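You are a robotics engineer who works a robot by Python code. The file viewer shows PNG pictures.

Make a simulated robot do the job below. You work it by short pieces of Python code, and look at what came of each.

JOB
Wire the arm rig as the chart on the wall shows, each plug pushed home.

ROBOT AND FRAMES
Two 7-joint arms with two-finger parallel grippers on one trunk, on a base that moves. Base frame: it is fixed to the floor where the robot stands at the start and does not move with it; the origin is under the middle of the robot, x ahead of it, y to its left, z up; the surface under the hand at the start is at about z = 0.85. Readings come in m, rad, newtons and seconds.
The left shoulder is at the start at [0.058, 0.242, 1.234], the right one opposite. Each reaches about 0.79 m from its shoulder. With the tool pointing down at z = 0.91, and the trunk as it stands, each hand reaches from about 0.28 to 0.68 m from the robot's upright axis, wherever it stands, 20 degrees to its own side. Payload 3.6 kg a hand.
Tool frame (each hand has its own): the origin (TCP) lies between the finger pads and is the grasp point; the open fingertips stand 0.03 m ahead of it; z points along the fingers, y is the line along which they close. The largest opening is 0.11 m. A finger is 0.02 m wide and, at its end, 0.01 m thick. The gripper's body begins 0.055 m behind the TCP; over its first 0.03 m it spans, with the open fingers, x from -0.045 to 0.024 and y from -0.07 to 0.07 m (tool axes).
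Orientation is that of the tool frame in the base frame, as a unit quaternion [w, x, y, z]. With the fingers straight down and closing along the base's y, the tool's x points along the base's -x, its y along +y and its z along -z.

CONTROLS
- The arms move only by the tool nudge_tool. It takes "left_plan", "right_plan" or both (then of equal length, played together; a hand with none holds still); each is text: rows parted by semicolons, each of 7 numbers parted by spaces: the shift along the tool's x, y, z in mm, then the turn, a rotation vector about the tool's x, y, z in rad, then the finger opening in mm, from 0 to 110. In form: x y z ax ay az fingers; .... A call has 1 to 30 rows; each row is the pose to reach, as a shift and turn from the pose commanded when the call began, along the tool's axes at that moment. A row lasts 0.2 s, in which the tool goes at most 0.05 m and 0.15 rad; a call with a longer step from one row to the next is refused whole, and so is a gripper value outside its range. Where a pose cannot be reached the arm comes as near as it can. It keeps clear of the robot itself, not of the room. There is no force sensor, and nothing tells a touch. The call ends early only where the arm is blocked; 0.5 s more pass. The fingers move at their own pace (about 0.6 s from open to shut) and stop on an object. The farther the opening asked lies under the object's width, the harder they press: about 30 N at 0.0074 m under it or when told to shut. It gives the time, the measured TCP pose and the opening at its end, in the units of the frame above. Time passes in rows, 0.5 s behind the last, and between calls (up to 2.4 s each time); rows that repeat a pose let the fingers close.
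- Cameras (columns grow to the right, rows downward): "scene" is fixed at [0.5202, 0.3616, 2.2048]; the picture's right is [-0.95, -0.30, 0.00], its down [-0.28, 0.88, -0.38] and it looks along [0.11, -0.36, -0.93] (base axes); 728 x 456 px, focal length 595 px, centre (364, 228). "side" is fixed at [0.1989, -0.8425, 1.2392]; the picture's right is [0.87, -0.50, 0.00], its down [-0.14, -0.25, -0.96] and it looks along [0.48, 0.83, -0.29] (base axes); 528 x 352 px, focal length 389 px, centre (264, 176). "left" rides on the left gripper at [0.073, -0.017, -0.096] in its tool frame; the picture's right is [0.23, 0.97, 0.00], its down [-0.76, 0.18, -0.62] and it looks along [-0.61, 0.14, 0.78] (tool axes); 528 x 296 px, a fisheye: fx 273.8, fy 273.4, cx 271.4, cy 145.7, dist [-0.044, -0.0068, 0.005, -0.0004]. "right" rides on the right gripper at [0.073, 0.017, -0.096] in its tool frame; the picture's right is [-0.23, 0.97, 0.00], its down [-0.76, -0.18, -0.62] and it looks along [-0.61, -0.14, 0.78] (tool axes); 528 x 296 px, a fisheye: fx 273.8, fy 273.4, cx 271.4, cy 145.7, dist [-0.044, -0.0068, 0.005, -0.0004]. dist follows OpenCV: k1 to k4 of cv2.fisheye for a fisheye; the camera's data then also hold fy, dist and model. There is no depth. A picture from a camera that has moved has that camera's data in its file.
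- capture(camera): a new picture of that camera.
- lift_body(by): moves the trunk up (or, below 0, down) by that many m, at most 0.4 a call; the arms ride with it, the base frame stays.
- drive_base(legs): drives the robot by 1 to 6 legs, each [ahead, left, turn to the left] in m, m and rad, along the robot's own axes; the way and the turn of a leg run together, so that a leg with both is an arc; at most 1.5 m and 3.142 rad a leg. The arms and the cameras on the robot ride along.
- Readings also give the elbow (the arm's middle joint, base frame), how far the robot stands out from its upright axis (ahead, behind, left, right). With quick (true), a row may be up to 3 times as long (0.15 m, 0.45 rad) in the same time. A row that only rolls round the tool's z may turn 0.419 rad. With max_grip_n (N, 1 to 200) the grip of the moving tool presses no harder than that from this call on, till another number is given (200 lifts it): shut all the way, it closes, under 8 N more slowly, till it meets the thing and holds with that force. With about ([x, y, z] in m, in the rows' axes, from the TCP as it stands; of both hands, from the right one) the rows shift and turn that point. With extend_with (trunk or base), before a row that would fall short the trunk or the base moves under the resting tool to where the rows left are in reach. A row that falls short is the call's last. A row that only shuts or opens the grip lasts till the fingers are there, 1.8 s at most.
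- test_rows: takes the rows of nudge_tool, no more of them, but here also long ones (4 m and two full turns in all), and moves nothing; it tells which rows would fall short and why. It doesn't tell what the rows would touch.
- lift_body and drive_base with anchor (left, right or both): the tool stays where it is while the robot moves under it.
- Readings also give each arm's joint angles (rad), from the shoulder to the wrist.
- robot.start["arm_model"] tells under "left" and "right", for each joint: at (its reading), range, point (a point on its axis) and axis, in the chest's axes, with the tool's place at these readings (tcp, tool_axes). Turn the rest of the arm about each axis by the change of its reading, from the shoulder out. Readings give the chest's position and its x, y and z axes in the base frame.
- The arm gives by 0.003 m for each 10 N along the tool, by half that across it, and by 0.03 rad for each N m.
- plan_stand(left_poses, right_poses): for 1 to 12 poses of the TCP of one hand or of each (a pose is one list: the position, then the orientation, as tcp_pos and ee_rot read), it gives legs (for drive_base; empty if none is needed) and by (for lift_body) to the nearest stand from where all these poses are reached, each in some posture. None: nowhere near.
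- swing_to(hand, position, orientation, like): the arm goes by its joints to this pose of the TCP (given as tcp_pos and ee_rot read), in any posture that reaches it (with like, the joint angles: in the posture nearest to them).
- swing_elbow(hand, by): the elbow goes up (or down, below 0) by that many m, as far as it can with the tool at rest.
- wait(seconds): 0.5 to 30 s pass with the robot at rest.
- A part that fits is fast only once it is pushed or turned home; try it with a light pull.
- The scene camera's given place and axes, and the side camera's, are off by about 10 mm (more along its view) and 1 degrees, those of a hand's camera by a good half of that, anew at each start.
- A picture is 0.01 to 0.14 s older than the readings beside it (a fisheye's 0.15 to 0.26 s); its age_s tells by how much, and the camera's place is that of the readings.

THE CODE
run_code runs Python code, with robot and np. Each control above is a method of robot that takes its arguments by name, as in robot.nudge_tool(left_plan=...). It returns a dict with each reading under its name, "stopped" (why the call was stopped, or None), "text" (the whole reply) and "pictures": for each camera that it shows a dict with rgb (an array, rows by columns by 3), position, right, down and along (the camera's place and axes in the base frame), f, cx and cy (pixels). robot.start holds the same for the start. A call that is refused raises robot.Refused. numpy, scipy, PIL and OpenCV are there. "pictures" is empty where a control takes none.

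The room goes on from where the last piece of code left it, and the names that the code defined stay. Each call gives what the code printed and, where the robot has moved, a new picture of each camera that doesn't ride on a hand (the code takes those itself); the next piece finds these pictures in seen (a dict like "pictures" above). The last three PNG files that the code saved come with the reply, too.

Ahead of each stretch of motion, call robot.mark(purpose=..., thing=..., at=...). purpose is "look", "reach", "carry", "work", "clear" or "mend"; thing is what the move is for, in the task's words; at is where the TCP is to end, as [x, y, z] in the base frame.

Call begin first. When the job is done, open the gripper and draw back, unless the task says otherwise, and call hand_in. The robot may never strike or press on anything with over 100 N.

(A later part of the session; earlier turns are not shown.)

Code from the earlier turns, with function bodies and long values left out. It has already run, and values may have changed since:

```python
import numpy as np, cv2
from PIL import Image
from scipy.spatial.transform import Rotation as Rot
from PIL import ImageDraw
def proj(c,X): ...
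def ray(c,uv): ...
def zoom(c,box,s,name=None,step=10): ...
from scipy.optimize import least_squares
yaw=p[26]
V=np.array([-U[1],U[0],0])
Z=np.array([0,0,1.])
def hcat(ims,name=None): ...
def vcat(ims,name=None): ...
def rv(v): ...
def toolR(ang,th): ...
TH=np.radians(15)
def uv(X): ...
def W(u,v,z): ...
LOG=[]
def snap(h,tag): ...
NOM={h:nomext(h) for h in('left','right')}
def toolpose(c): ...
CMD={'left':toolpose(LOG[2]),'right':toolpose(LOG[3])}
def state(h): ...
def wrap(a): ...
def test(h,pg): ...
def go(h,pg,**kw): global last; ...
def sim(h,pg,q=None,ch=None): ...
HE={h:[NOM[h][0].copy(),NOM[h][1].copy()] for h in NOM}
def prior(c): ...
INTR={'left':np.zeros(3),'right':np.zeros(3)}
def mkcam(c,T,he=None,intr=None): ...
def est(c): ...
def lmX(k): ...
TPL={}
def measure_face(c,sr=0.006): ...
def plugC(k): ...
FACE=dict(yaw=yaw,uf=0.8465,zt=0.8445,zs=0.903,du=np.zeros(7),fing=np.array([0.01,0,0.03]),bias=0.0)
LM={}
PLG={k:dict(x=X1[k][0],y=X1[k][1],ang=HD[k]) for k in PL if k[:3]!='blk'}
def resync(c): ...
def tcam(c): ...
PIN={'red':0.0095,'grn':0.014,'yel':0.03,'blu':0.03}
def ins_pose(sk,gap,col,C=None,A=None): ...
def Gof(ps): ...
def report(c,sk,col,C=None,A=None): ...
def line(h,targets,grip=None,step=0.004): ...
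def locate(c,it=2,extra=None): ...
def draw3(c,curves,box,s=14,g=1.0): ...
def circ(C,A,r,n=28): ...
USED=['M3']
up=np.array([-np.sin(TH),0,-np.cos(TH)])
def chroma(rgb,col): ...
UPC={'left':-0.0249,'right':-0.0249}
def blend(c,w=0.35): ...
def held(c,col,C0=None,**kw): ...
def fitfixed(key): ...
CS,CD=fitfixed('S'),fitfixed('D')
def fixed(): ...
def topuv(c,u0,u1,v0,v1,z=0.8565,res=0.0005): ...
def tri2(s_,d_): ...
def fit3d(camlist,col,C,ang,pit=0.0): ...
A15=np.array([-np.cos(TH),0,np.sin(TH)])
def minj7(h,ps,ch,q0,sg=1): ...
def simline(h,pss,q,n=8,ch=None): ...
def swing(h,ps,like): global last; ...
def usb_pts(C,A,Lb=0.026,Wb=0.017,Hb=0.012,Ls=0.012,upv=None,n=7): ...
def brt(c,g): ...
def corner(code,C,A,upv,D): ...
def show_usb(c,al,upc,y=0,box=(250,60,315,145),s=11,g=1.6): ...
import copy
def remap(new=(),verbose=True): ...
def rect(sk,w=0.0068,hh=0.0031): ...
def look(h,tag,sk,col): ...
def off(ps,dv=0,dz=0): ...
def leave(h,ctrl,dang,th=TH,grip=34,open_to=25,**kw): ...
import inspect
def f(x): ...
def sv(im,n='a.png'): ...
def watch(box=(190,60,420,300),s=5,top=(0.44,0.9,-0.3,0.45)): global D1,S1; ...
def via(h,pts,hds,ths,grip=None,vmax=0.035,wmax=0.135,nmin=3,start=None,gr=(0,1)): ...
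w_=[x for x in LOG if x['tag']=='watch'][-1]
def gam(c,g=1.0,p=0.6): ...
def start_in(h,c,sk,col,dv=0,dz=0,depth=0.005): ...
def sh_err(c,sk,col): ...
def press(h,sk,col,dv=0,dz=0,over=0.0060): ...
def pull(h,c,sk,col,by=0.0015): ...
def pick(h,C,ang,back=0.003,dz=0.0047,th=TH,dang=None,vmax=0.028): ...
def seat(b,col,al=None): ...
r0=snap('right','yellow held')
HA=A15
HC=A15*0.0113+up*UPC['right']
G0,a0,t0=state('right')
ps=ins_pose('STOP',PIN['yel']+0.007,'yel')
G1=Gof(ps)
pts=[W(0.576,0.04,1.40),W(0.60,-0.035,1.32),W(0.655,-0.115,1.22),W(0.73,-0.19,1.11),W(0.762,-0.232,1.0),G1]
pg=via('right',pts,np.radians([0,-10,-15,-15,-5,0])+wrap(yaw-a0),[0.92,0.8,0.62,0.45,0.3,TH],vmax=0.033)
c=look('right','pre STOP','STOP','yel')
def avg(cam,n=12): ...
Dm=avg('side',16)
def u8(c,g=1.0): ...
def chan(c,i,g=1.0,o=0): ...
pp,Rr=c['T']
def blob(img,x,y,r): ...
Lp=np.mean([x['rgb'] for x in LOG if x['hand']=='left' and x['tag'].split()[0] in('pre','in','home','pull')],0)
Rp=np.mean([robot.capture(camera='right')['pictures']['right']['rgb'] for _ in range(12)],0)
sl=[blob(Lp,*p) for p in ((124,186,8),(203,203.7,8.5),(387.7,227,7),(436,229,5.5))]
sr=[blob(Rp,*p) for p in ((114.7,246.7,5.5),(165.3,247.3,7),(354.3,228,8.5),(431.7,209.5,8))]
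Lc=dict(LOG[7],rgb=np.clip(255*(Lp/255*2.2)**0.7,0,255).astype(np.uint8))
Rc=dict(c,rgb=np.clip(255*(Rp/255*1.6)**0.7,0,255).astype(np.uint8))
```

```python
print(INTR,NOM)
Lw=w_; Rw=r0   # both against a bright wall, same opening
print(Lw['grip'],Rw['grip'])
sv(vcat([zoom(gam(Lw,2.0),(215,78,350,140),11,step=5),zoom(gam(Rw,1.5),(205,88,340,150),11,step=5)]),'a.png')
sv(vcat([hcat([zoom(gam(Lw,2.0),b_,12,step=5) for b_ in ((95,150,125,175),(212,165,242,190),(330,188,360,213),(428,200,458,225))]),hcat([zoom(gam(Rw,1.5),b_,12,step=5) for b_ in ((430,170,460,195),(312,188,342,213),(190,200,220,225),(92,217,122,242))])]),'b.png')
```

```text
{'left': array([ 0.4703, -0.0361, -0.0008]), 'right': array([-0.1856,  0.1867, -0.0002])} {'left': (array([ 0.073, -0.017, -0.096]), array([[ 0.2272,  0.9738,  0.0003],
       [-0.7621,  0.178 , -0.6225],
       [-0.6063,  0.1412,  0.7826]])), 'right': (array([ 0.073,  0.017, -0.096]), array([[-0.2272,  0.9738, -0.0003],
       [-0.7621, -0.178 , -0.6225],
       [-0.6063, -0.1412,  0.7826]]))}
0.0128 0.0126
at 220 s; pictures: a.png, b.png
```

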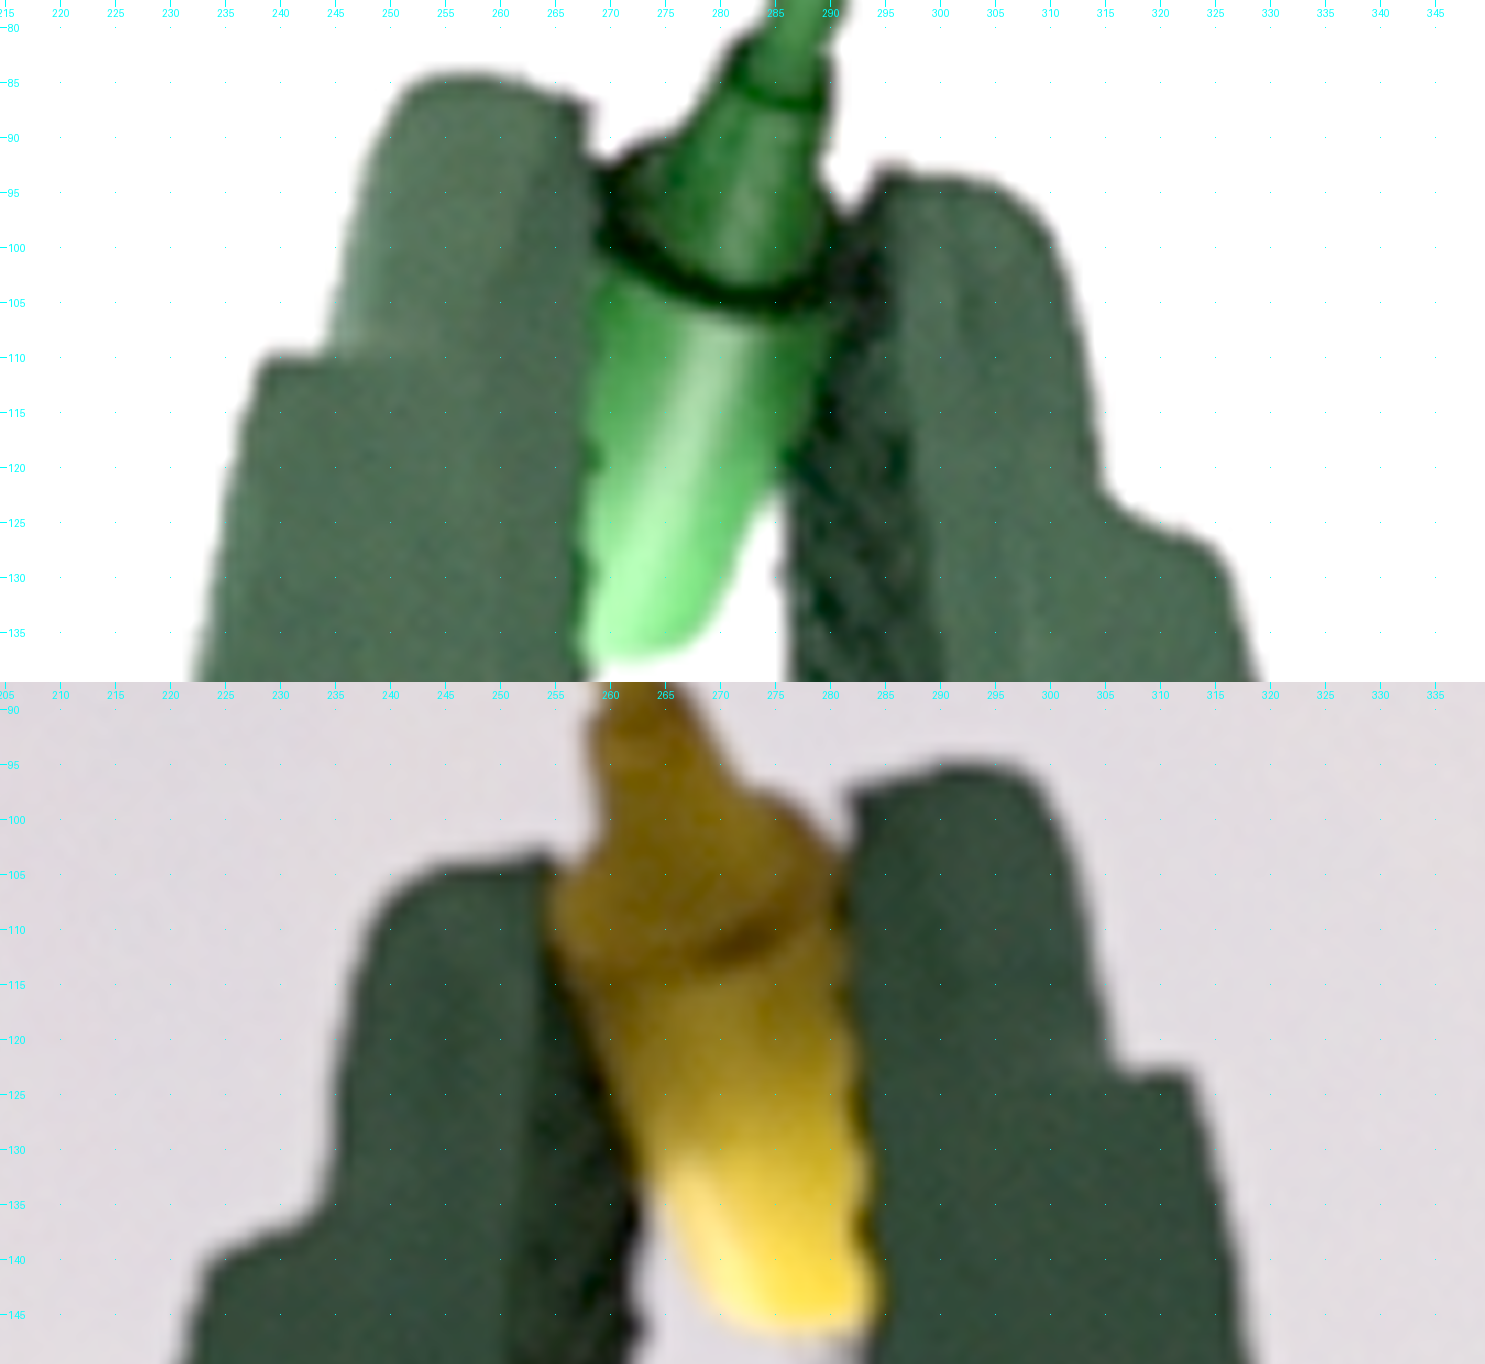

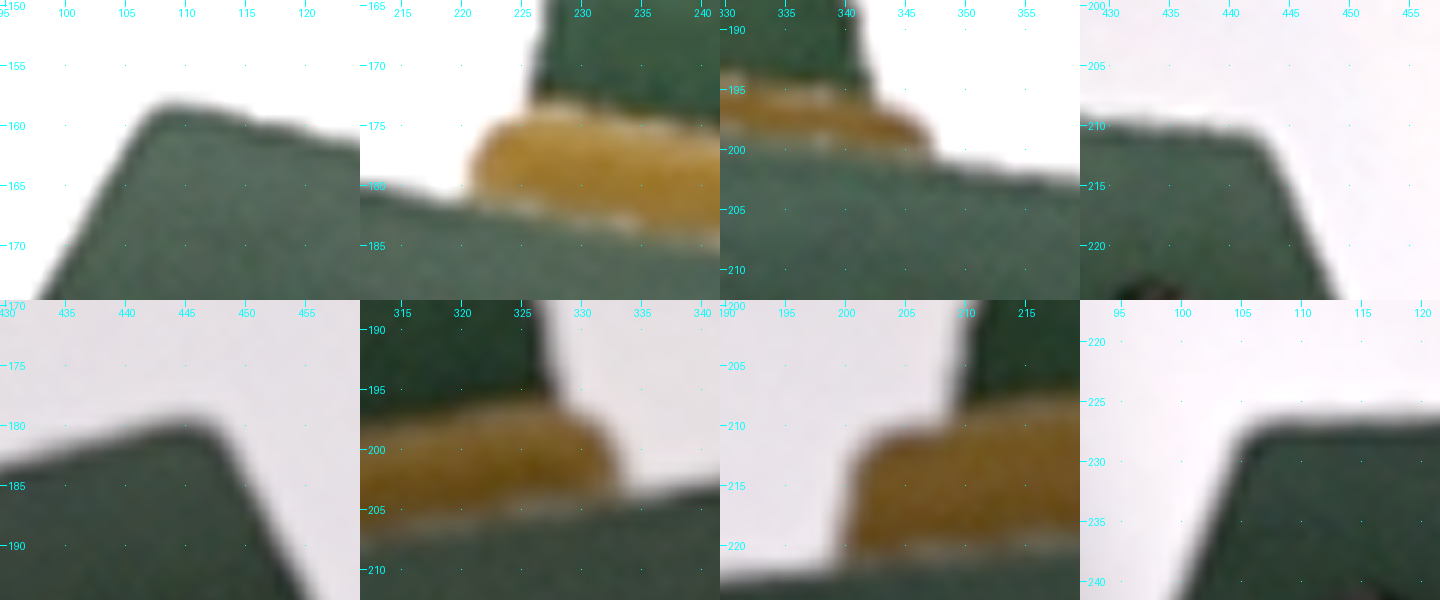

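```python
cl=tcam(Lw); M=np.array([1,-1,1.])
def symtri(pn,pf):
    f=lambda X: np.r_[proj(cl,X[None])[0]-pn,proj(cl,(X*M)[None])[0]-pf]
    s=least_squares(f,[0.02,-0.04,-0.05],x_scale=1e-3); print((s.x*1e3).round(1),s.fun.round(2)); return s.x
Xs=[];ob_=[]
for pn,pf,rn,rf,wt in ((sl[0][:2],sl[3][:2],sr[3][:2],sr[0][:2],1),(sl[1][:2],sl[2][:2],sr[2][:2],sr[1][:2],1),((107.6,157.6),(443.0,211.0),(447.0,178.9),(105.2,226.7),0.5)):
    X=symtri(np.array(pn),np.array(pf))
    for p_,r_,Xq in ((pn,rn,X),(pf,rf,X*M)):
        d=ray(cl,p_); d=d/np.linalg.norm(d); Xq=cl['position']+d*((Xq-cl['position'])@d); Xs.append(Xq*M); ob_.append(tuple(r_)+(wt,))
symtri(np.array((268.3,86.7)),np.array((294.4,92.5)))
for p_,r_,xpl in (((268.3,86.7),(281.6,97.0),0.01),((294.4,92.5),(254.8,102.6),0.01),((238.2,109.5),(313.2,122.5),0.01),((244.2,109.6),(306.2,122.6),0.008),((325.2,127.2),(223.2,139.4),0.002),((315,123),(234.2,135.5),0.002)):
    d=ray(cl,p_); X=cl['position']+d*(xpl-cl['position'][0])/d[0]; print((X*1e3).round(1)); Xs.append(X*M); ob_.append(r_+(0.5,))
Xs=np.array(Xs); ob_=np.array(ob_); he0=HE['right']
def f(x): return ((proj(mkcam(Rw,(np.zeros(3),np.eye(3)),he=[he0[0]+x[:3],he0[1]@rv(x[3:])]),Xs)-ob_[:,:2])*ob_[:,2:]).ravel()
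print(f(np.zeros(6)).round(1))
s=least_squares(f,np.zeros(6),x_scale=[1e-3]*3+[1e-2]*3); print(s.fun.round(1)); print((s.x[:3]*1e3).round(2),np.degrees(s.x[3:]).round(2), np.sqrt(np.diag(np.linalg.inv(s.jac.T@s.jac)))*0.25*np.r_[1e3,1e3,1e3,57,57,57])
HE_new=[he0[0]+s.x[:3],he0[1]@rv(s.x[3:])]
```

```text
[ 23.5 -45.9 -64.5] [ 0.03 -0.1  -0.    0.13]
[ 23.2 -25.3 -64.3] [ 0. -0. -0.  0.]
[ 23.1 -54.9 -56. ] [ 0.03 -0.11 -0.01  0.14]
[ 9.6 -7.4 29.9] [-0.    0.02  0.01 -0.02]
[10.  -7.5 29.2]
[10.   7.2 29.1]
[ 10.  -20.9   0.4]
[  8.  -18.2   4.4]
[ 2.  25.7 13.3]
[ 2.  20.1 15.3]
[ 1.1  1.4 -0.4  1.4  1.3  1.2  0.2  1.4  0.5  0.7 -0.3  0.5  0.   0.1 -0.  -0.   0.1  0.2  0.4 -0.1 -0.  -0.7 -0.3 -0.8]
[-0.1 -0.  -0.1  0.2 -0.  -0.2 -0.   0.1 -0.1  0.1 -0.   0.1  0.1  0.3  0.1  0.3  0.   0.3  0.4  0.   0.2 -0.5 -0.1 -0.6]
[-0.28  0.54 -0.76] [-0.1  -0.33 -0.23] [0.1132 0.1791 0.0976 0.064  0.084  0.1079]
at 220 s; pictures: none, as the robot has not moved
```

```python
HE_old=copy.deepcopy(HE); HE['right']=HE_new
c.pop('T'); locate(c); report(c,'STOP','yel')
print(uv(prior(c)[0]-CMD['right'][0])*1e3, uv(toolpose(c)[0]-c['tcp'])*1e3)
HC_,HA_,im=held(r0,'yel',C0=A15*0.011+up*UPC['right']); sv(im,'a.png')
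pp,Rr=c['T']
for nm,X in (('socket',lmX('STOP')),('tip',pp+Rr@(HC+HA*(0.0133+0.03))),('shoulder',pp+Rr@(HC+HA*0.0133))): print(nm,proj(CD,X[None]).round(2),proj(CS,X[None]).round(2))
print({k:(round(v['v']*1e3,1),round(v.get('z',0)*1e3,1)) for k,v in LM.items()}, FACE)
cam=est(c); pts=np.array([lmX(k) for k in ('PEDAL','STOP','STP','PED')]+[W(0.8398,v_,0.85) for v_ in np.linspace(-0.37,-0.02,30)])
sv(draw3(gam(c,1.5,0.8),[pts],(130,70,528,230),3.5) if False else zoom(gam(c,1.5,0.8),(130,70,528,230),3.5,step=20),'b.png'); print(proj(cam,pts[:4]).round(1))
```

```text
located on ['lCAM', 'PEDAL'] max res 0.25 shift [ 0.2 -0.3  2.8]
shoulder-socket uvz mm [-37.51   0.18   3.22] tip [-7.51  0.19  3.22] axis [ 1.  0. -0.] | vs cmd [-0.5  0.3  3.2]
[-0.7231  0.5335  0.4392] [0.4721 2.0603 0.8813]
held C [-2.97 -0.63 26.54] yaw/pitch [ 0.001 -0.016] n 21 rms 0.23
along 9.74
socket [[427.92 256.86]] [[374.11 116.41]]
tip [[424.36 255.6 ]] [[376.57 117.07]]
shoulder [[409.19 257.48]] [[386.65 122.33]]
{'SM': (np.float64(516.9), np.float64(909.8)), 'lSM': (np.float64(516.9), np.float64(931.8)), 'SE': (np.float64(480.5), np.float64(909.8)), 'lSE': (np.float64(480.5), np.float64(931.8)), 'EM': (np.float64(420.0), np.float64(909.8)), 'lEM': (np.float64(420.0), np.float64(931.8)), 'EE': (np.float64(383.8), np.float64(909.8)), 'lEE': (np.float64(383.8), np.float64(931.8)), 'WM': (np.float64(323.6), np.float64(909.8)), 'lWM': (np.float64(323.6), np.float64(931.8)), 'WE': (np.float64(287.5), np.float64(909.8)), 'lWE': (np.float64(287.3), np.float64(931.2)), 'M1': (np.float64(226.3), np.float64(909.8)), 'lM1': (np.float64(225.7), np.float64(931.5)), 'E1': (np.float64(190.2), np.float64(909.8)), 'lE1': (np.float64(190.4), np.float64(931.8)), 'M2': (np.float64(154.1), np.float64(909.8)), 'lM2':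 (np.float64(154.6), np.float64(931.6)), 'E2': (np.float64(118.0), np.float64(909.8)), 'lE2': (np.float64(118.5), np.float64(931.8)), 'M3': (np.float64(82.2), np.float64(909.8)), 'lM3': (np.float64(82.2), np.float64(931.9)), 'E3': (np.float64(46.0), np.float64(909.8)), 'lE3': (np.float64(46.1), np.float64(931.9)), 'PED': (np.float64(10.0), np.float64(909.8)), 'lPED': (np.float64(10.0), np.float64(931.8)), 'STP': (np.float64(-26.0), np.float64(909.8)), 'lSTP': (np.float64(-26.1), np.float64(931.8)), 'CAM': (np.float64(-62.0), np.float64(909.8)), 'lCAM': (np.float64(-62.2), np.float64(931.8)), 'CAMERA': (np.float64(-141.0), np.float64(909.8)), 'lCAMERA': (np.float64(-142.6), np.float64(931.3)), 'STOP': (np.float64(-237.1), np.float64(909.8)), 'lSTOP': (np.float64(-237.1), np.float64(931.8)), 'PEDAL': (np.float64(-333.3), np.float64(909.8)), 'lPEDAL': (np.float64(-333.3), np.float64(931.8)), 't0': (np.float64(-20.8), np.float64(959.7)), 't1': (np.float64(10.4), np.float64(960.0)), 't2': (np.float64(46.0), np.float64(960.0)), 't3': (np.float64(81.5), np.float64(960.0)), 't4': (np.float64(117.2), np.float64(960.0)), 't5': (np.float64(159.4), np.float64(959.7)), 't6': (np.float64(195.3), np.float64(959.7))} {'yaw': np.float64(-0.26267701896141826), 'uf': np.float64(0.8398186549638968), 'zt': np.float64(0.85), 'zs': np.float64(0.9097888957294156), 'du': array([ 0.0002,  0.    ,  0.0001, -0.    , -0.0001,  0.    ,  0.0001]), 'fing': array([0.0096, 0.0009, 0.0302]), 'bias': np.float64(-0.1601184391282601)}
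[[171.  184.4]
 [288.8 166.2]
 [514.5 121.3]
 [534.4 116.5]]
at 220 s; pictures: a.png, b.png
```

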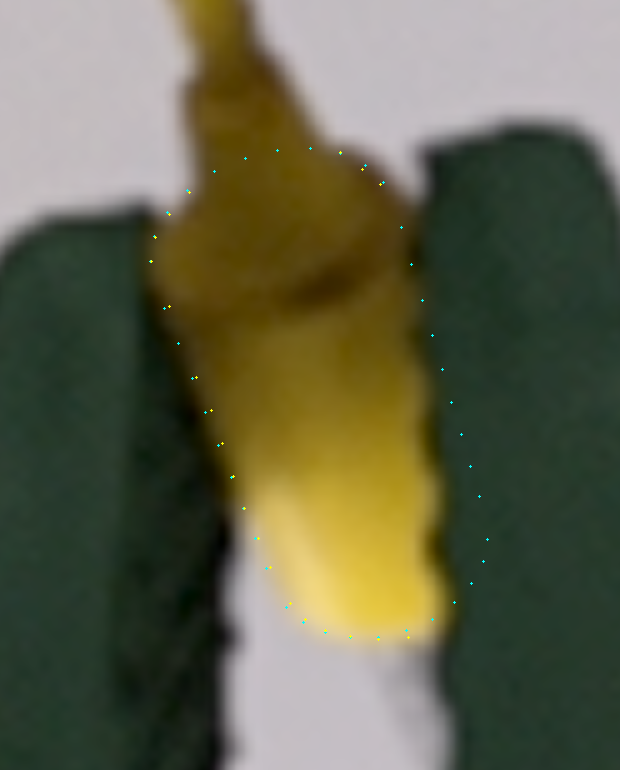

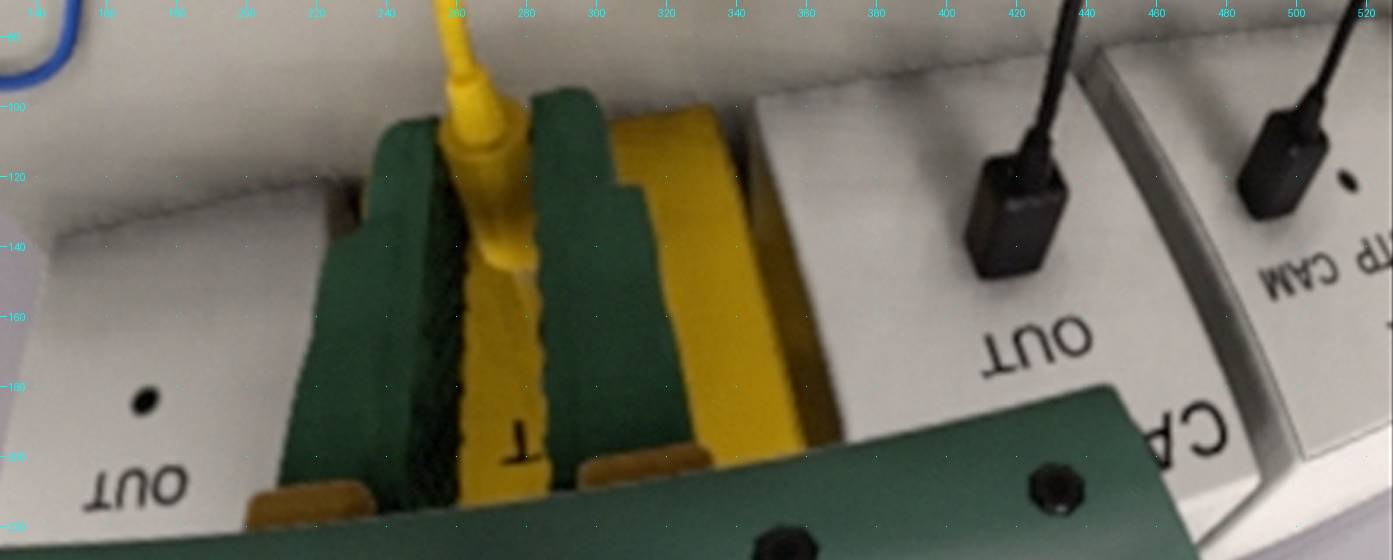

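```python
def ov(cam,img,curves,box,s):
    im=zoom(img,box,s,step=5); d=ImageDraw.Draw(im)
    for X,colr in curves:
        for q in proj(cam,np.array(X)): x=(q[0]-box[0])*s+(s-1)/2;y=(q[1]-box[1])*s+(s-1)/2; d.ellipse([x-1.5,y-1.5,x+1.5,y+1.5],fill=colr)
    return im
def seg(a,b,n=10): return [np.array(a)+(np.array(b)-np.array(a))*t for t in np.linspace(0,1,n)]
def toolpts(T,y=-0.0165):
    P_=seg([0.01,y,0.0],[0.01,y,0.028])+seg([0.01,y,0.03],[-0.01,y,0.03])+seg([-0.01,y,0.0],[-0.01,y,0.028])+seg([0.01,-0.0074,0.03],[0.01,y,0.03],4)+seg([0.024,-0.055,-0.056],[0.024,0.055,-0.056],30)+seg([0.024,-0.055,-0.056],[-0.024,-0.055,-0.056],15)
    return [T[0]+T[1]@p for p in P_]
def plugpts(T,C,A,pin):
    return [T[0]+T[1]@(C+A*t) for t in np.linspace(-0.03,0.0133+pin,25)]
Tl=c['T']; Tp=prior(c)
im=ov(CD,u8(Dm,1.6),[(toolpts(Tl),(255,0,0)),(toolpts(Tp),(0,255,255)),(plugpts(Tl,HC,HA,0.03),(255,0,0)),(plugpts(Tp,HC,HA,0.03),(0,255,255)),([lmX('STOP'),lmX('PEDAL'),lmX('STP'),lmX('PED')],(255,0,255))],(355,195,475,295),11); sv(im,'a.png')
```

```text
at 220 s; pictures: a.png
```

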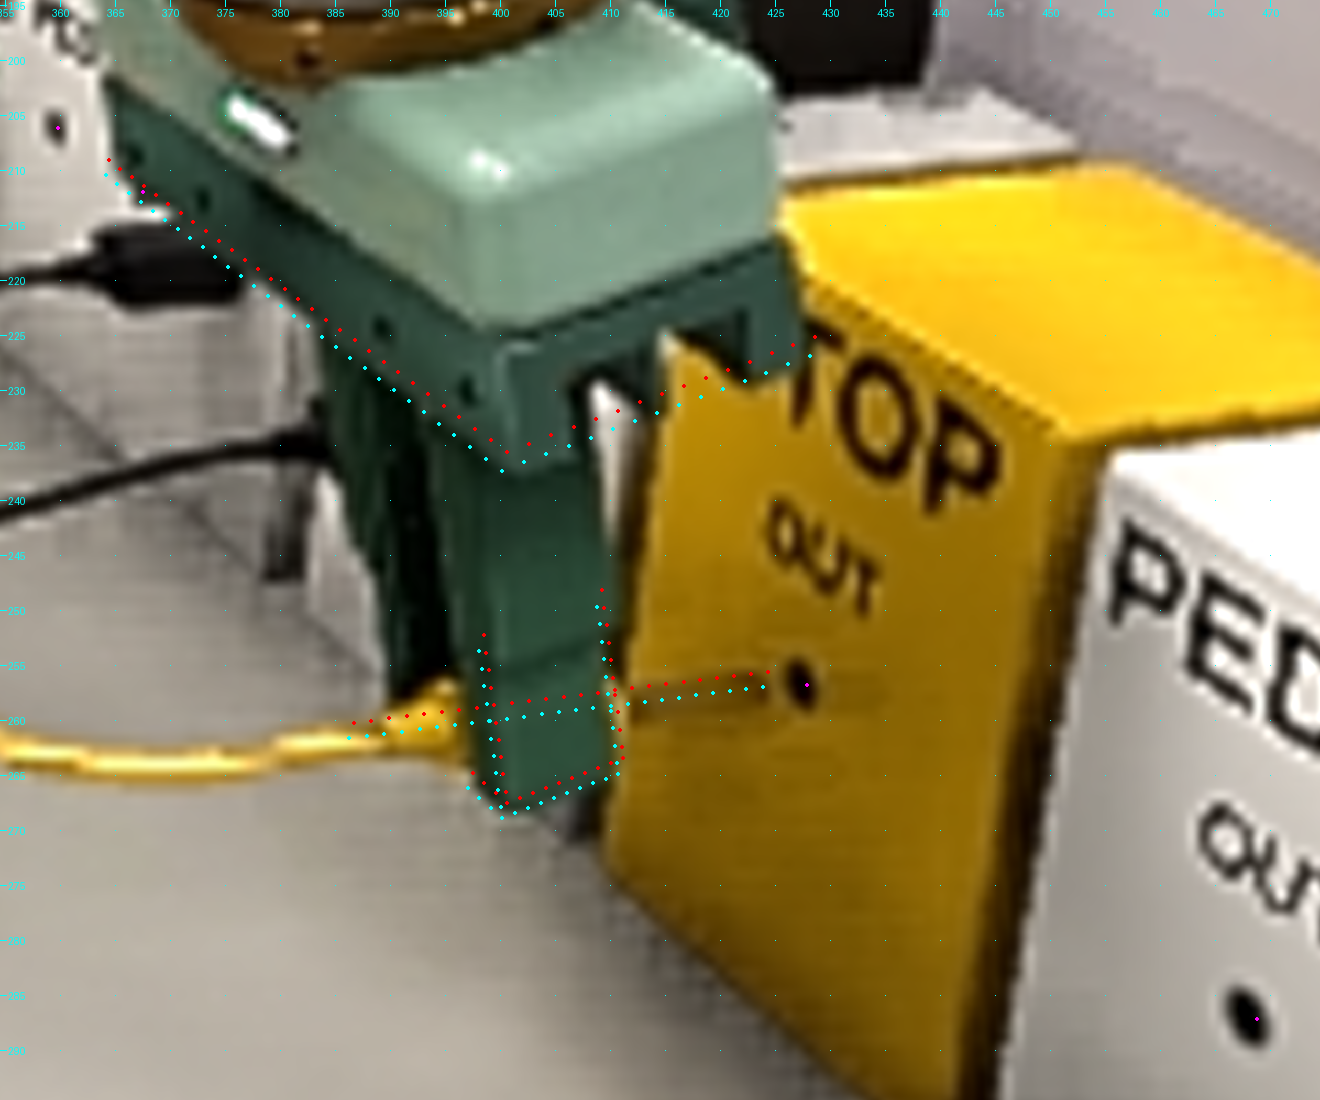

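```python
HC=A15*0.0102+up*UPC['right']
Tl=c['T']; Tp=prior(c); d=uv(Tl[0]-Tp[0]); c['Tl']=Tl; c['T']=(Tp[0]+V*d[1]-Z*0.0002,Tp[1]); report(c,'STOP','yel')
cpre=c
robot.mark(purpose='work',thing='yellow lead plug into STOP OUT',at=[float(x) for x in ins_pose('STOP',0,'yel')[0]])
resync(c); go('right',line('right',[ins_pose('STOP',0.0325,'yel'),ins_pose('STOP',0.0245,'yel')],step=0.003))
c=look('right','in STOP','STOP','yel'); print('prior',(uv(prior(c)[0]-CMD['right'][0])*1e3).round(1))
Dm=avg('side',8)
sv(vcat([ov(CD,u8(Dm,1.6),[(toolpts(prior(c)),(0,255,255)),(plugpts(prior(c),HC,HA,0.03),(0,255,255))],(385,245,445,275),20),hcat([zoom(gam(x,2.0),(245,85,300,175),6,step=5) for x in (cpre,c)])]),'a.png')
```

```text
shoulder-socket uvz mm [-38.85   0.2    0.22] tip [-8.84  0.18  0.19] axis [ 1.    -0.001 -0.001] | vs cmd [-0.7  0.3  0.2]
t 221.2 stopped None err uvz mm [ 0.2 -0.8  0.6] grip 0.0126 q [1.555, 0.567, -1.745, 1.534, -2.304, 1.41, -2.485]
located on ['lCAMERA', 'PEDAL'] max res 0.06 shift [ 0.9  0.3 -0.2]
shoulder-socket uvz mm [-23.25   0.34   0.71] tip [6.75 0.42 0.63] axis [ 1.     0.003 -0.003] | vs cmd [1.3 0.3 0.8]
prior [0.4 0.1 1. ]
at 221 s; pictures: scene, side, a.png
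```

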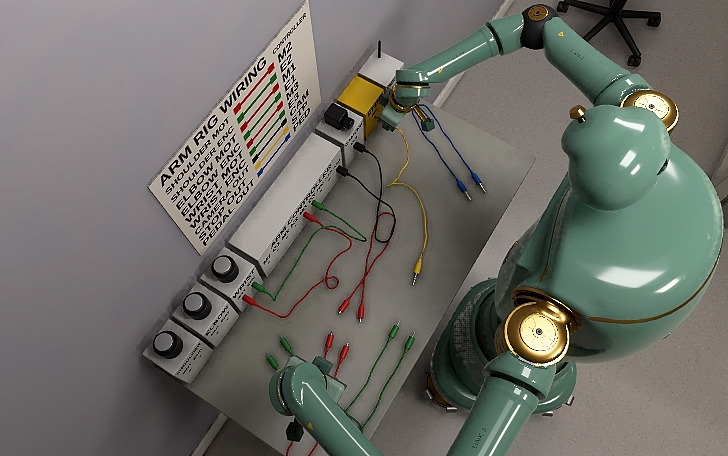

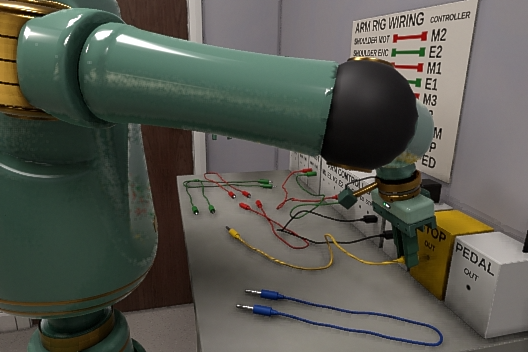

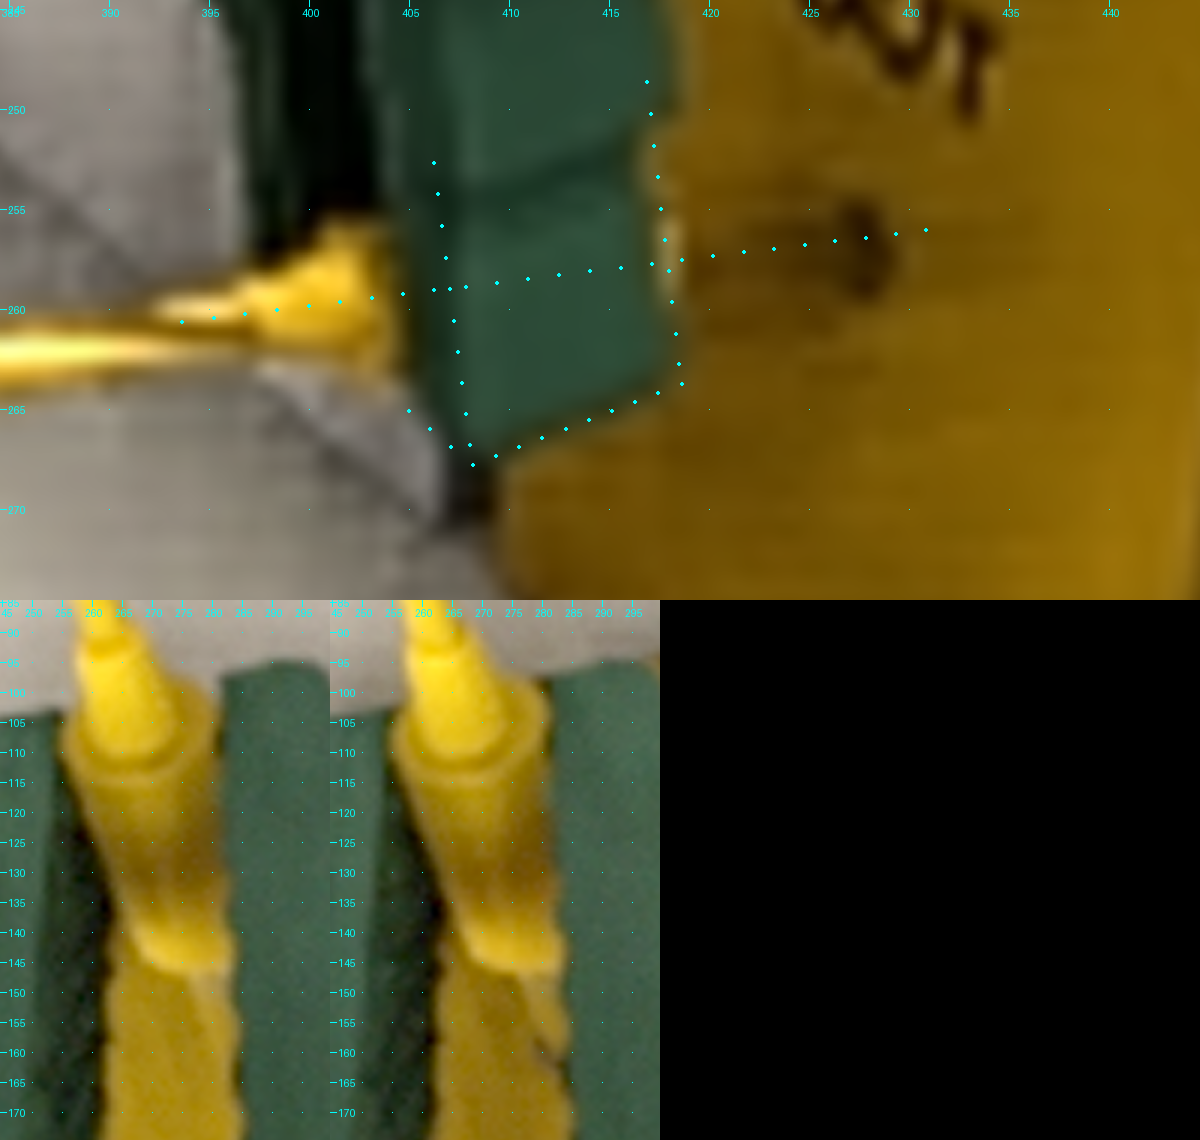

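```python
t_={k:v for k,v in cpre.items() if k not in('T','lm','rlm')}; t_['rgb']=Rp.astype(np.uint8); locate(t_)
print(cpre['age_s'])
def look(h,tag,sk,col,n=3):
    for _ in range(n-1): robot.capture(camera=h)
    c=snap(h,tag); c['used']=list(USED); locate(c); report(c,sk,col); return c
go('right',line('right',[off(ins_pose('STOP',0.006,'yel'),-0.0001,-0.0003)],step=0.005))
c=look('right','in2 STOP','STOP','yel')
if sh_err(c,'STOP','yel')[0]>-9.5:
    c1=press('right','STOP','yel',-0.0001,-0.0003)
    Dm=avg('side',8)
    sv(vcat([ov(CD,u8(Dm,1.6),[(toolpts(c1['T']),(0,255,255)),(plugpts(c1['T'],HC,HA,0.0),(0,255,255))],(385,245,445,275),20),hcat([zoom(gam(x,2.0),(245,85,300,175),6,step=5) for x in (cpre,c,c1)])]),'a.png')
```

```text
located on ['lCAM', 'PEDAL'] max res 0.25 shift [ 0.2 -0.3  2.8]
0.217
t 222.5 stopped None err uvz mm [-2.7 -0.1  1.1] grip 0.0126 q [1.553, 0.531, -1.738, 1.445, -2.272, 1.401, -2.536]
located on ['PEDAL'] max res 0.02 shift [ 0.3  0.5 -0.1]
shoulder-socket uvz mm [-8.82  0.3   0.64] tip [21.18  0.26  0.46] axis [ 1.    -0.001 -0.006] | vs cmd [-2.7  0.4  1.1]
t 223.6 stopped None err uvz mm [-5.9  0.9  1.3] grip 0.0126 q [1.55, 0.504, -1.733, 1.381, -2.243, 1.395, -2.58]
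located on ['PEDAL'] max res 0.01 shift [ 0.  -0.4  0.4]
shoulder-socket uvz mm [-0.42  1.    1.24] tip [29.57  1.05  0.84] axis [ 1.     0.002 -0.013] | vs cmd [-6.1  1.   1.9]
at 224 s; pictures: scene, side, a.png
```

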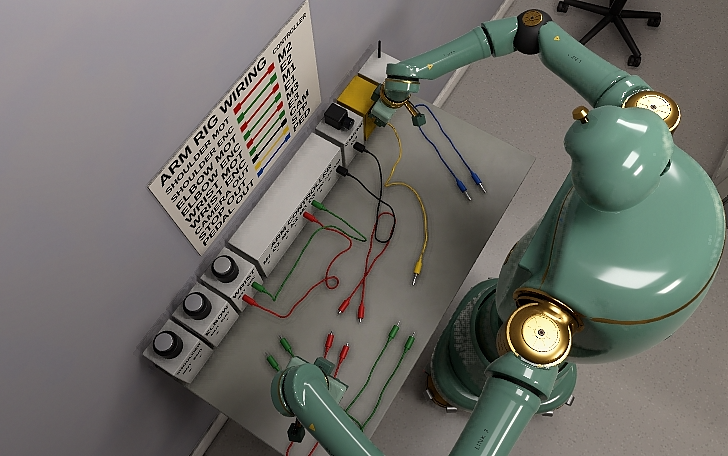

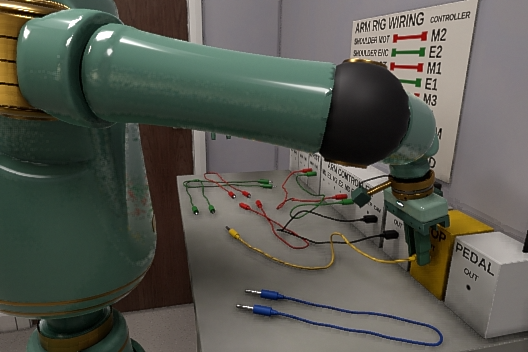

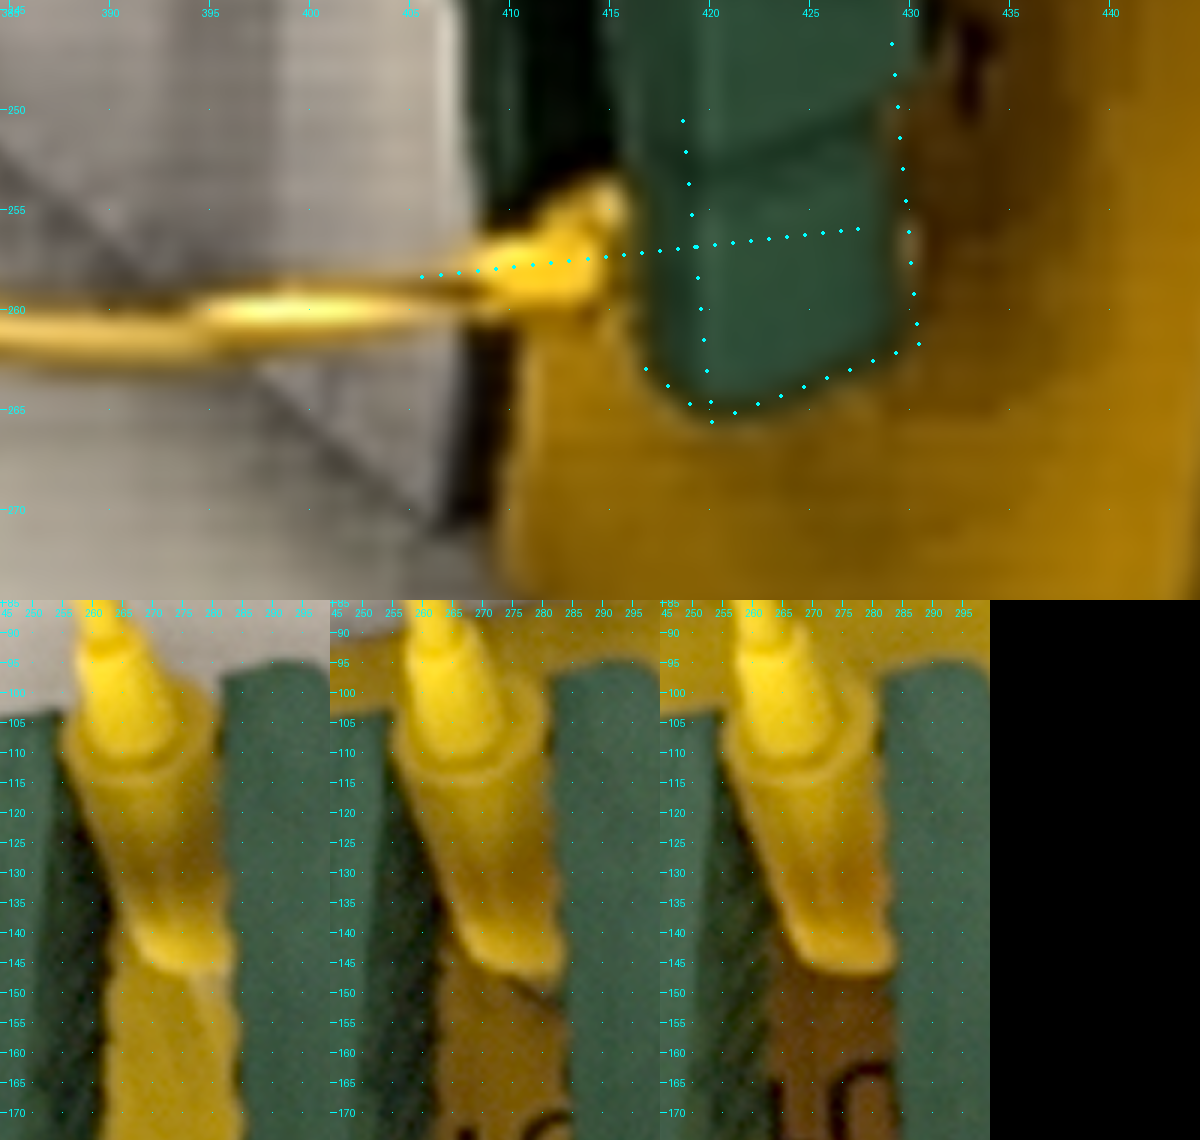

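```python
c2=pull('right',c1,'STOP','yel')
Dm2=avg('side',8)
sv(vcat([ov(CD,u8(D_,1.6),[(toolpts(x['T']),(0,255,255))],(385,245,445,275),16) for D_,x in ((Dm,c1),(Dm2,c2))]),'a.png')
for x in [x for x in LOG if x['hand']=='right'][-6:]:
    p1,R1=toolpose(x); print(x['tag'],'cam-based minus tcp reading',(uv(p1-x['tcp'])*1e3).round(1),'rot diff mrad',(uv(Rot.from_matrix(R1@x['Rt'].T).as_rotvec())*1e3).round(1),'rot vs nominal',(uv(Rot.from_matrix(prior(x)[1]@toolR(yaw,TH).T).as_rotvec())*1e3).round(1))
def facepts():
    out=[]
    for v_ in np.linspace(-0.375,0.0,76): out.append(W(0.8398,v_,0.85))
    return out
ims=[]
for x,T in ((t_,t_['T']),(t_,prior(t_)),(c2,c2['T'])):
    cam=mkcam(x,T); ims.append(ov(cam,gam(x,1.5,0.8),[(facepts(),(255,0,0)),([lmX(k) for k in('PEDAL','STP','lCAM','lCAMERA','lPEDAL','CAM','CAMERA')],(0,255,255))],(110,50,528,220),3.3))
sv(vcat(ims),'b.png')
```

```text
t 224.3 stopped None err uvz mm [1.5 1.  0.9] grip 0.0126 q [1.553, 0.517, -1.737, 1.408, -2.26, 1.393, -2.557]
located on ['PEDAL'] max res 0.03 shift [1.  0.5 0.6]
shoulder-socket uvz mm [-0.56  1.15  1.07] tip [29.44  1.21  0.94] axis [ 1.     0.002 -0.004] | vs cmd [1.1 1.2 1.5]
yellow held cam-based minus tcp reading [-1.2  1.3  0.1] rot diff mrad [-3.  -0.6 -1.2] rot vs nominal [-179.7 -776.  -422.7]
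pre STOP cam-based minus tcp reading [0.5 2.1 0.9] rot diff mrad [-1.   0.7 -0.4] rot vs nominal [-2.3  1.  -0.8]
in STOP cam-based minus tcp reading [0.3 1.6 0.8] rot diff mrad [-2.1 -0.2  0.8] rot vs nominal [-1.4  2.7  2. ]
in2 STOP cam-based minus tcp reading [-0.6  0.2  0.2] rot diff mrad [-1.4  2.5  1.7] rot vs nominal [-0.8  6.1 -1.5]
home STOP cam-based minus tcp reading [-0.5  0.9  0.2] rot diff mrad [-0.2  0.1 -1.3] rot vs nominal [ 2.1 13.4  1.6]
pull STOP cam-based minus tcp reading [-2.7 -0.5 -0.1] rot diff mrad [-0.2 -0.6 -0.4] rot vs nominal [-0.8  4.4  1.4]
at 224 s; pictures: scene, side, a.png, b.png
```

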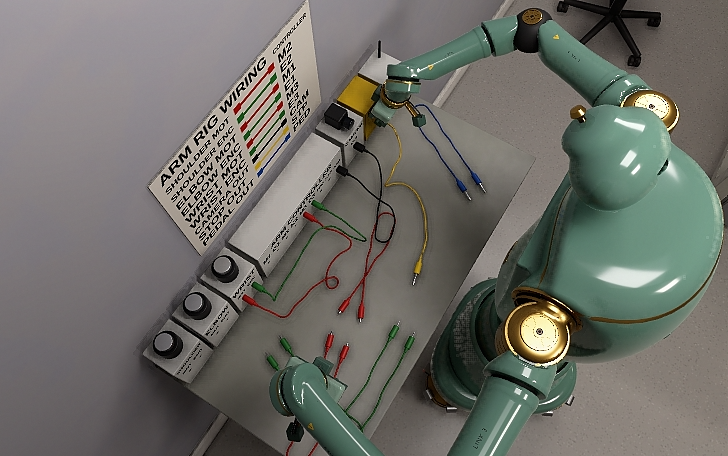

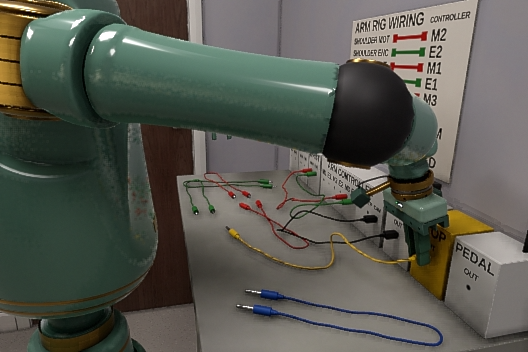

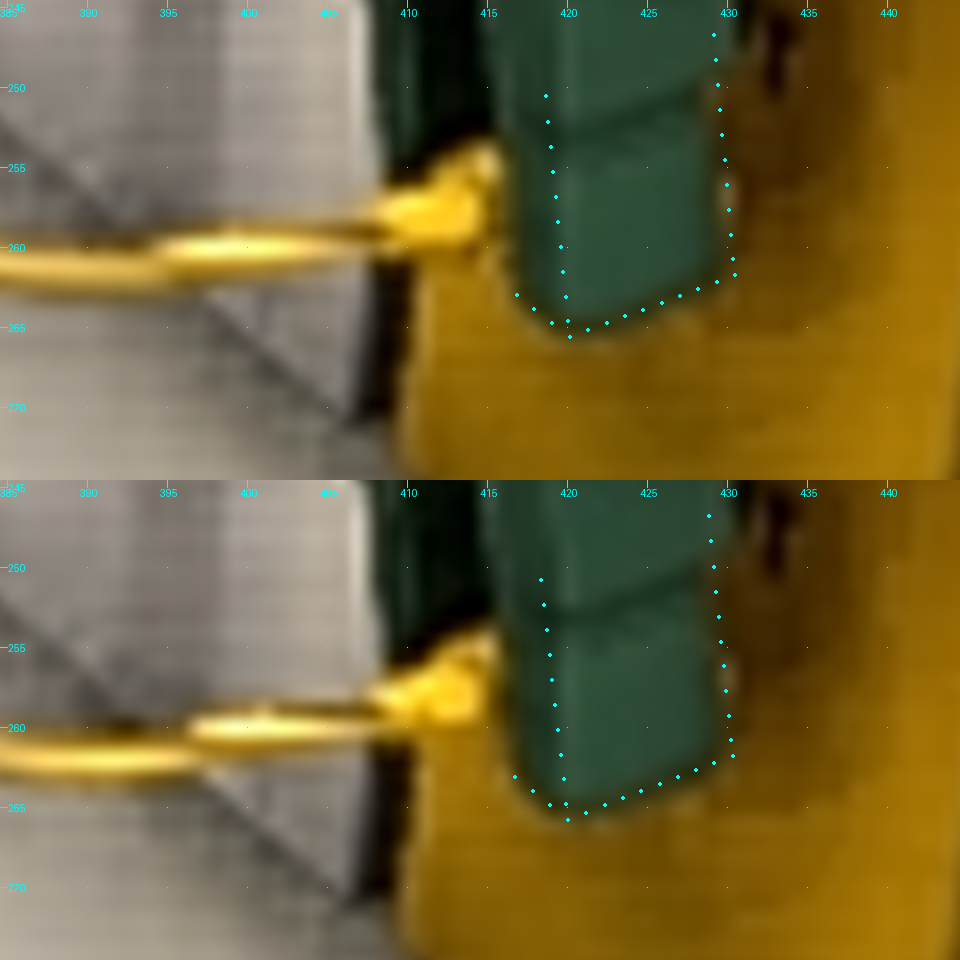

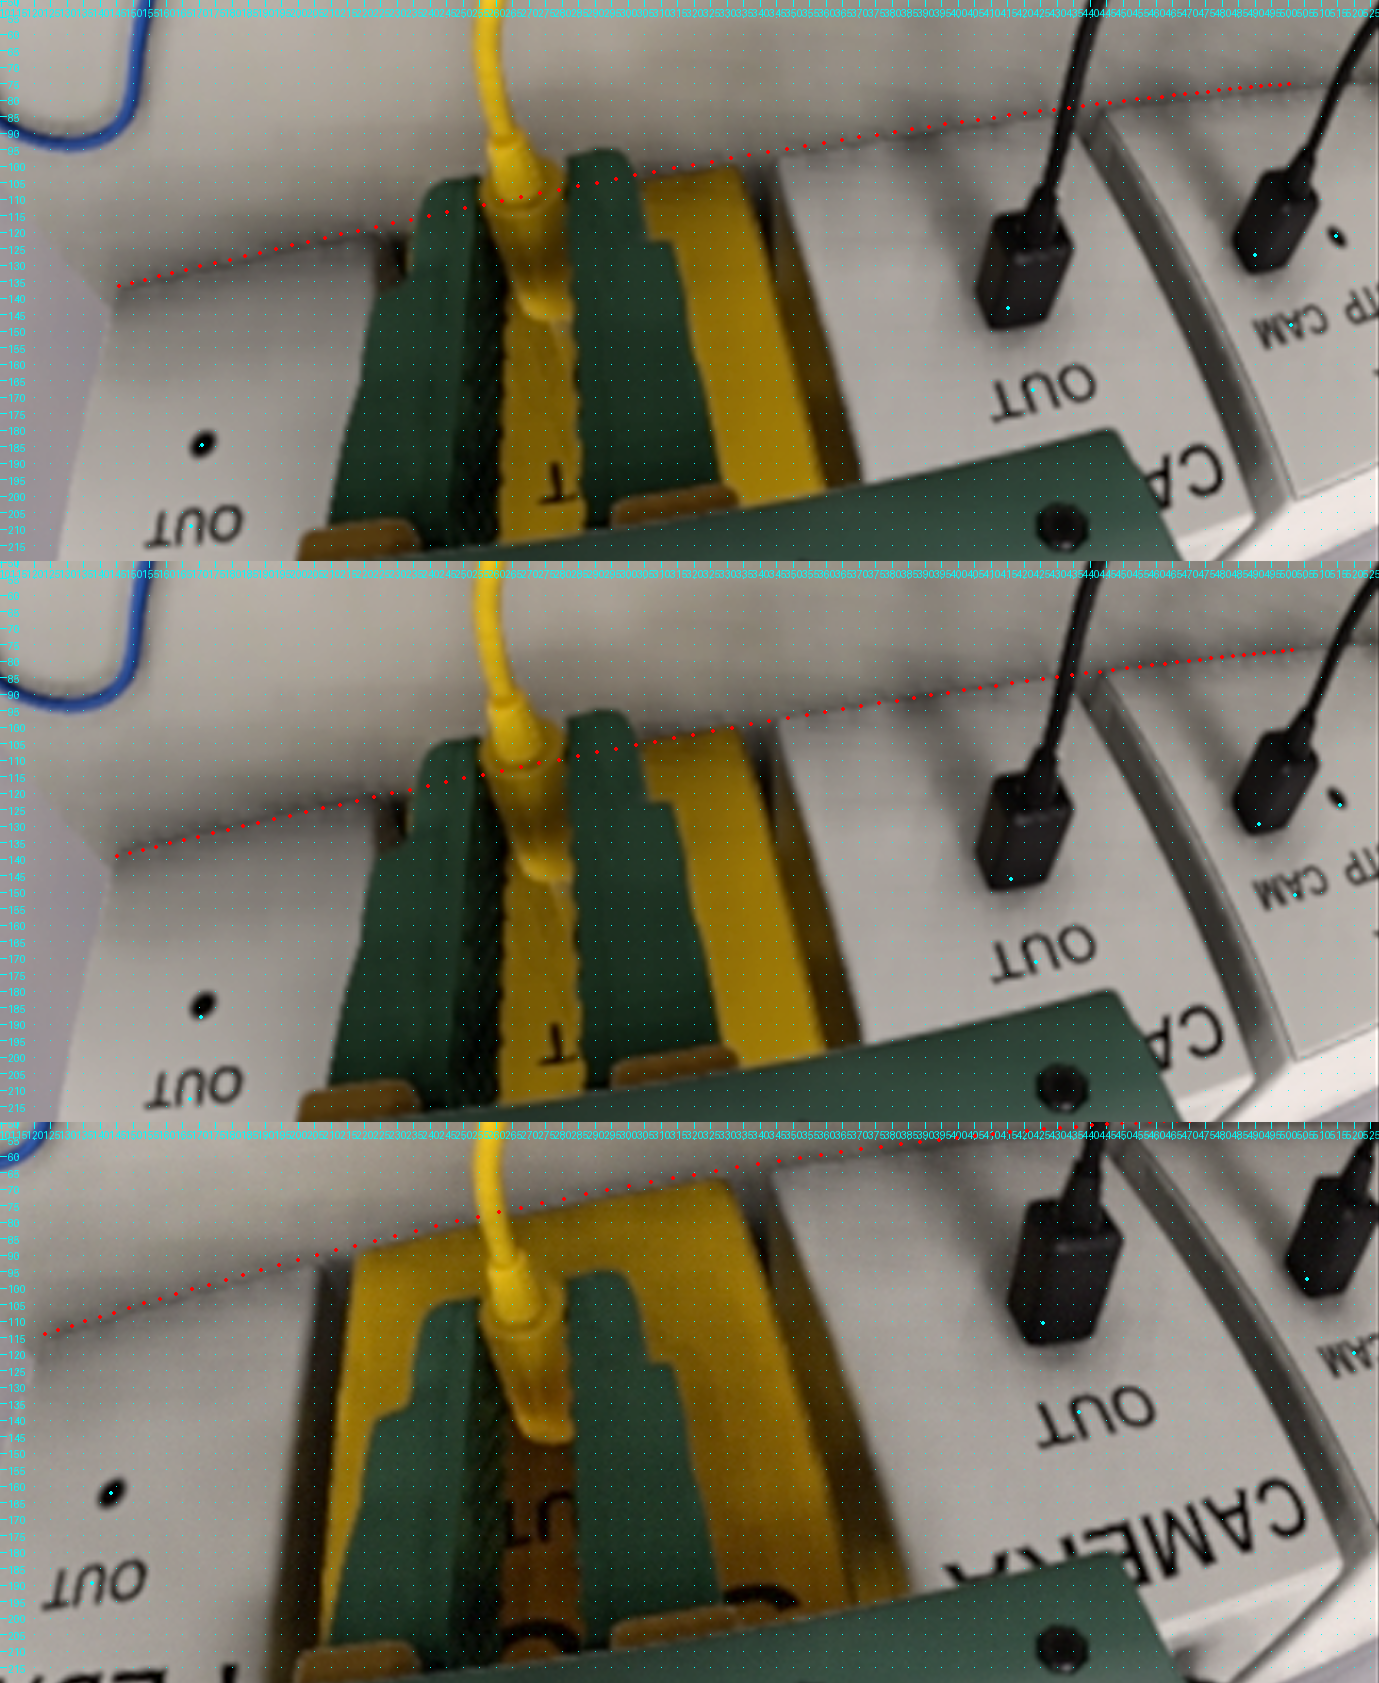

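```python
USED.append('STOP')
print(list(TPL.keys())); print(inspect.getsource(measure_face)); print(LM['lCAMERA'],LM['lPEDAL'])
for k in('blue1','blue2'): print(k,uv(plugC(k)),np.degrees(wrap(PLG[k]['ang']-yaw)))
```

```text
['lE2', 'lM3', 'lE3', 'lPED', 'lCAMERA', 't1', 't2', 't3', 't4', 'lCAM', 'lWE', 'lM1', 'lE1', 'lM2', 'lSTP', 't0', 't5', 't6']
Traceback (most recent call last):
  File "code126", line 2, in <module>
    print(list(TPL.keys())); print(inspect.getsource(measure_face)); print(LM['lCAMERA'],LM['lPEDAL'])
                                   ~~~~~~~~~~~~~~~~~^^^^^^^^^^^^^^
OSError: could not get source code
at 224 s; pictures: none, as the robot has not moved
```

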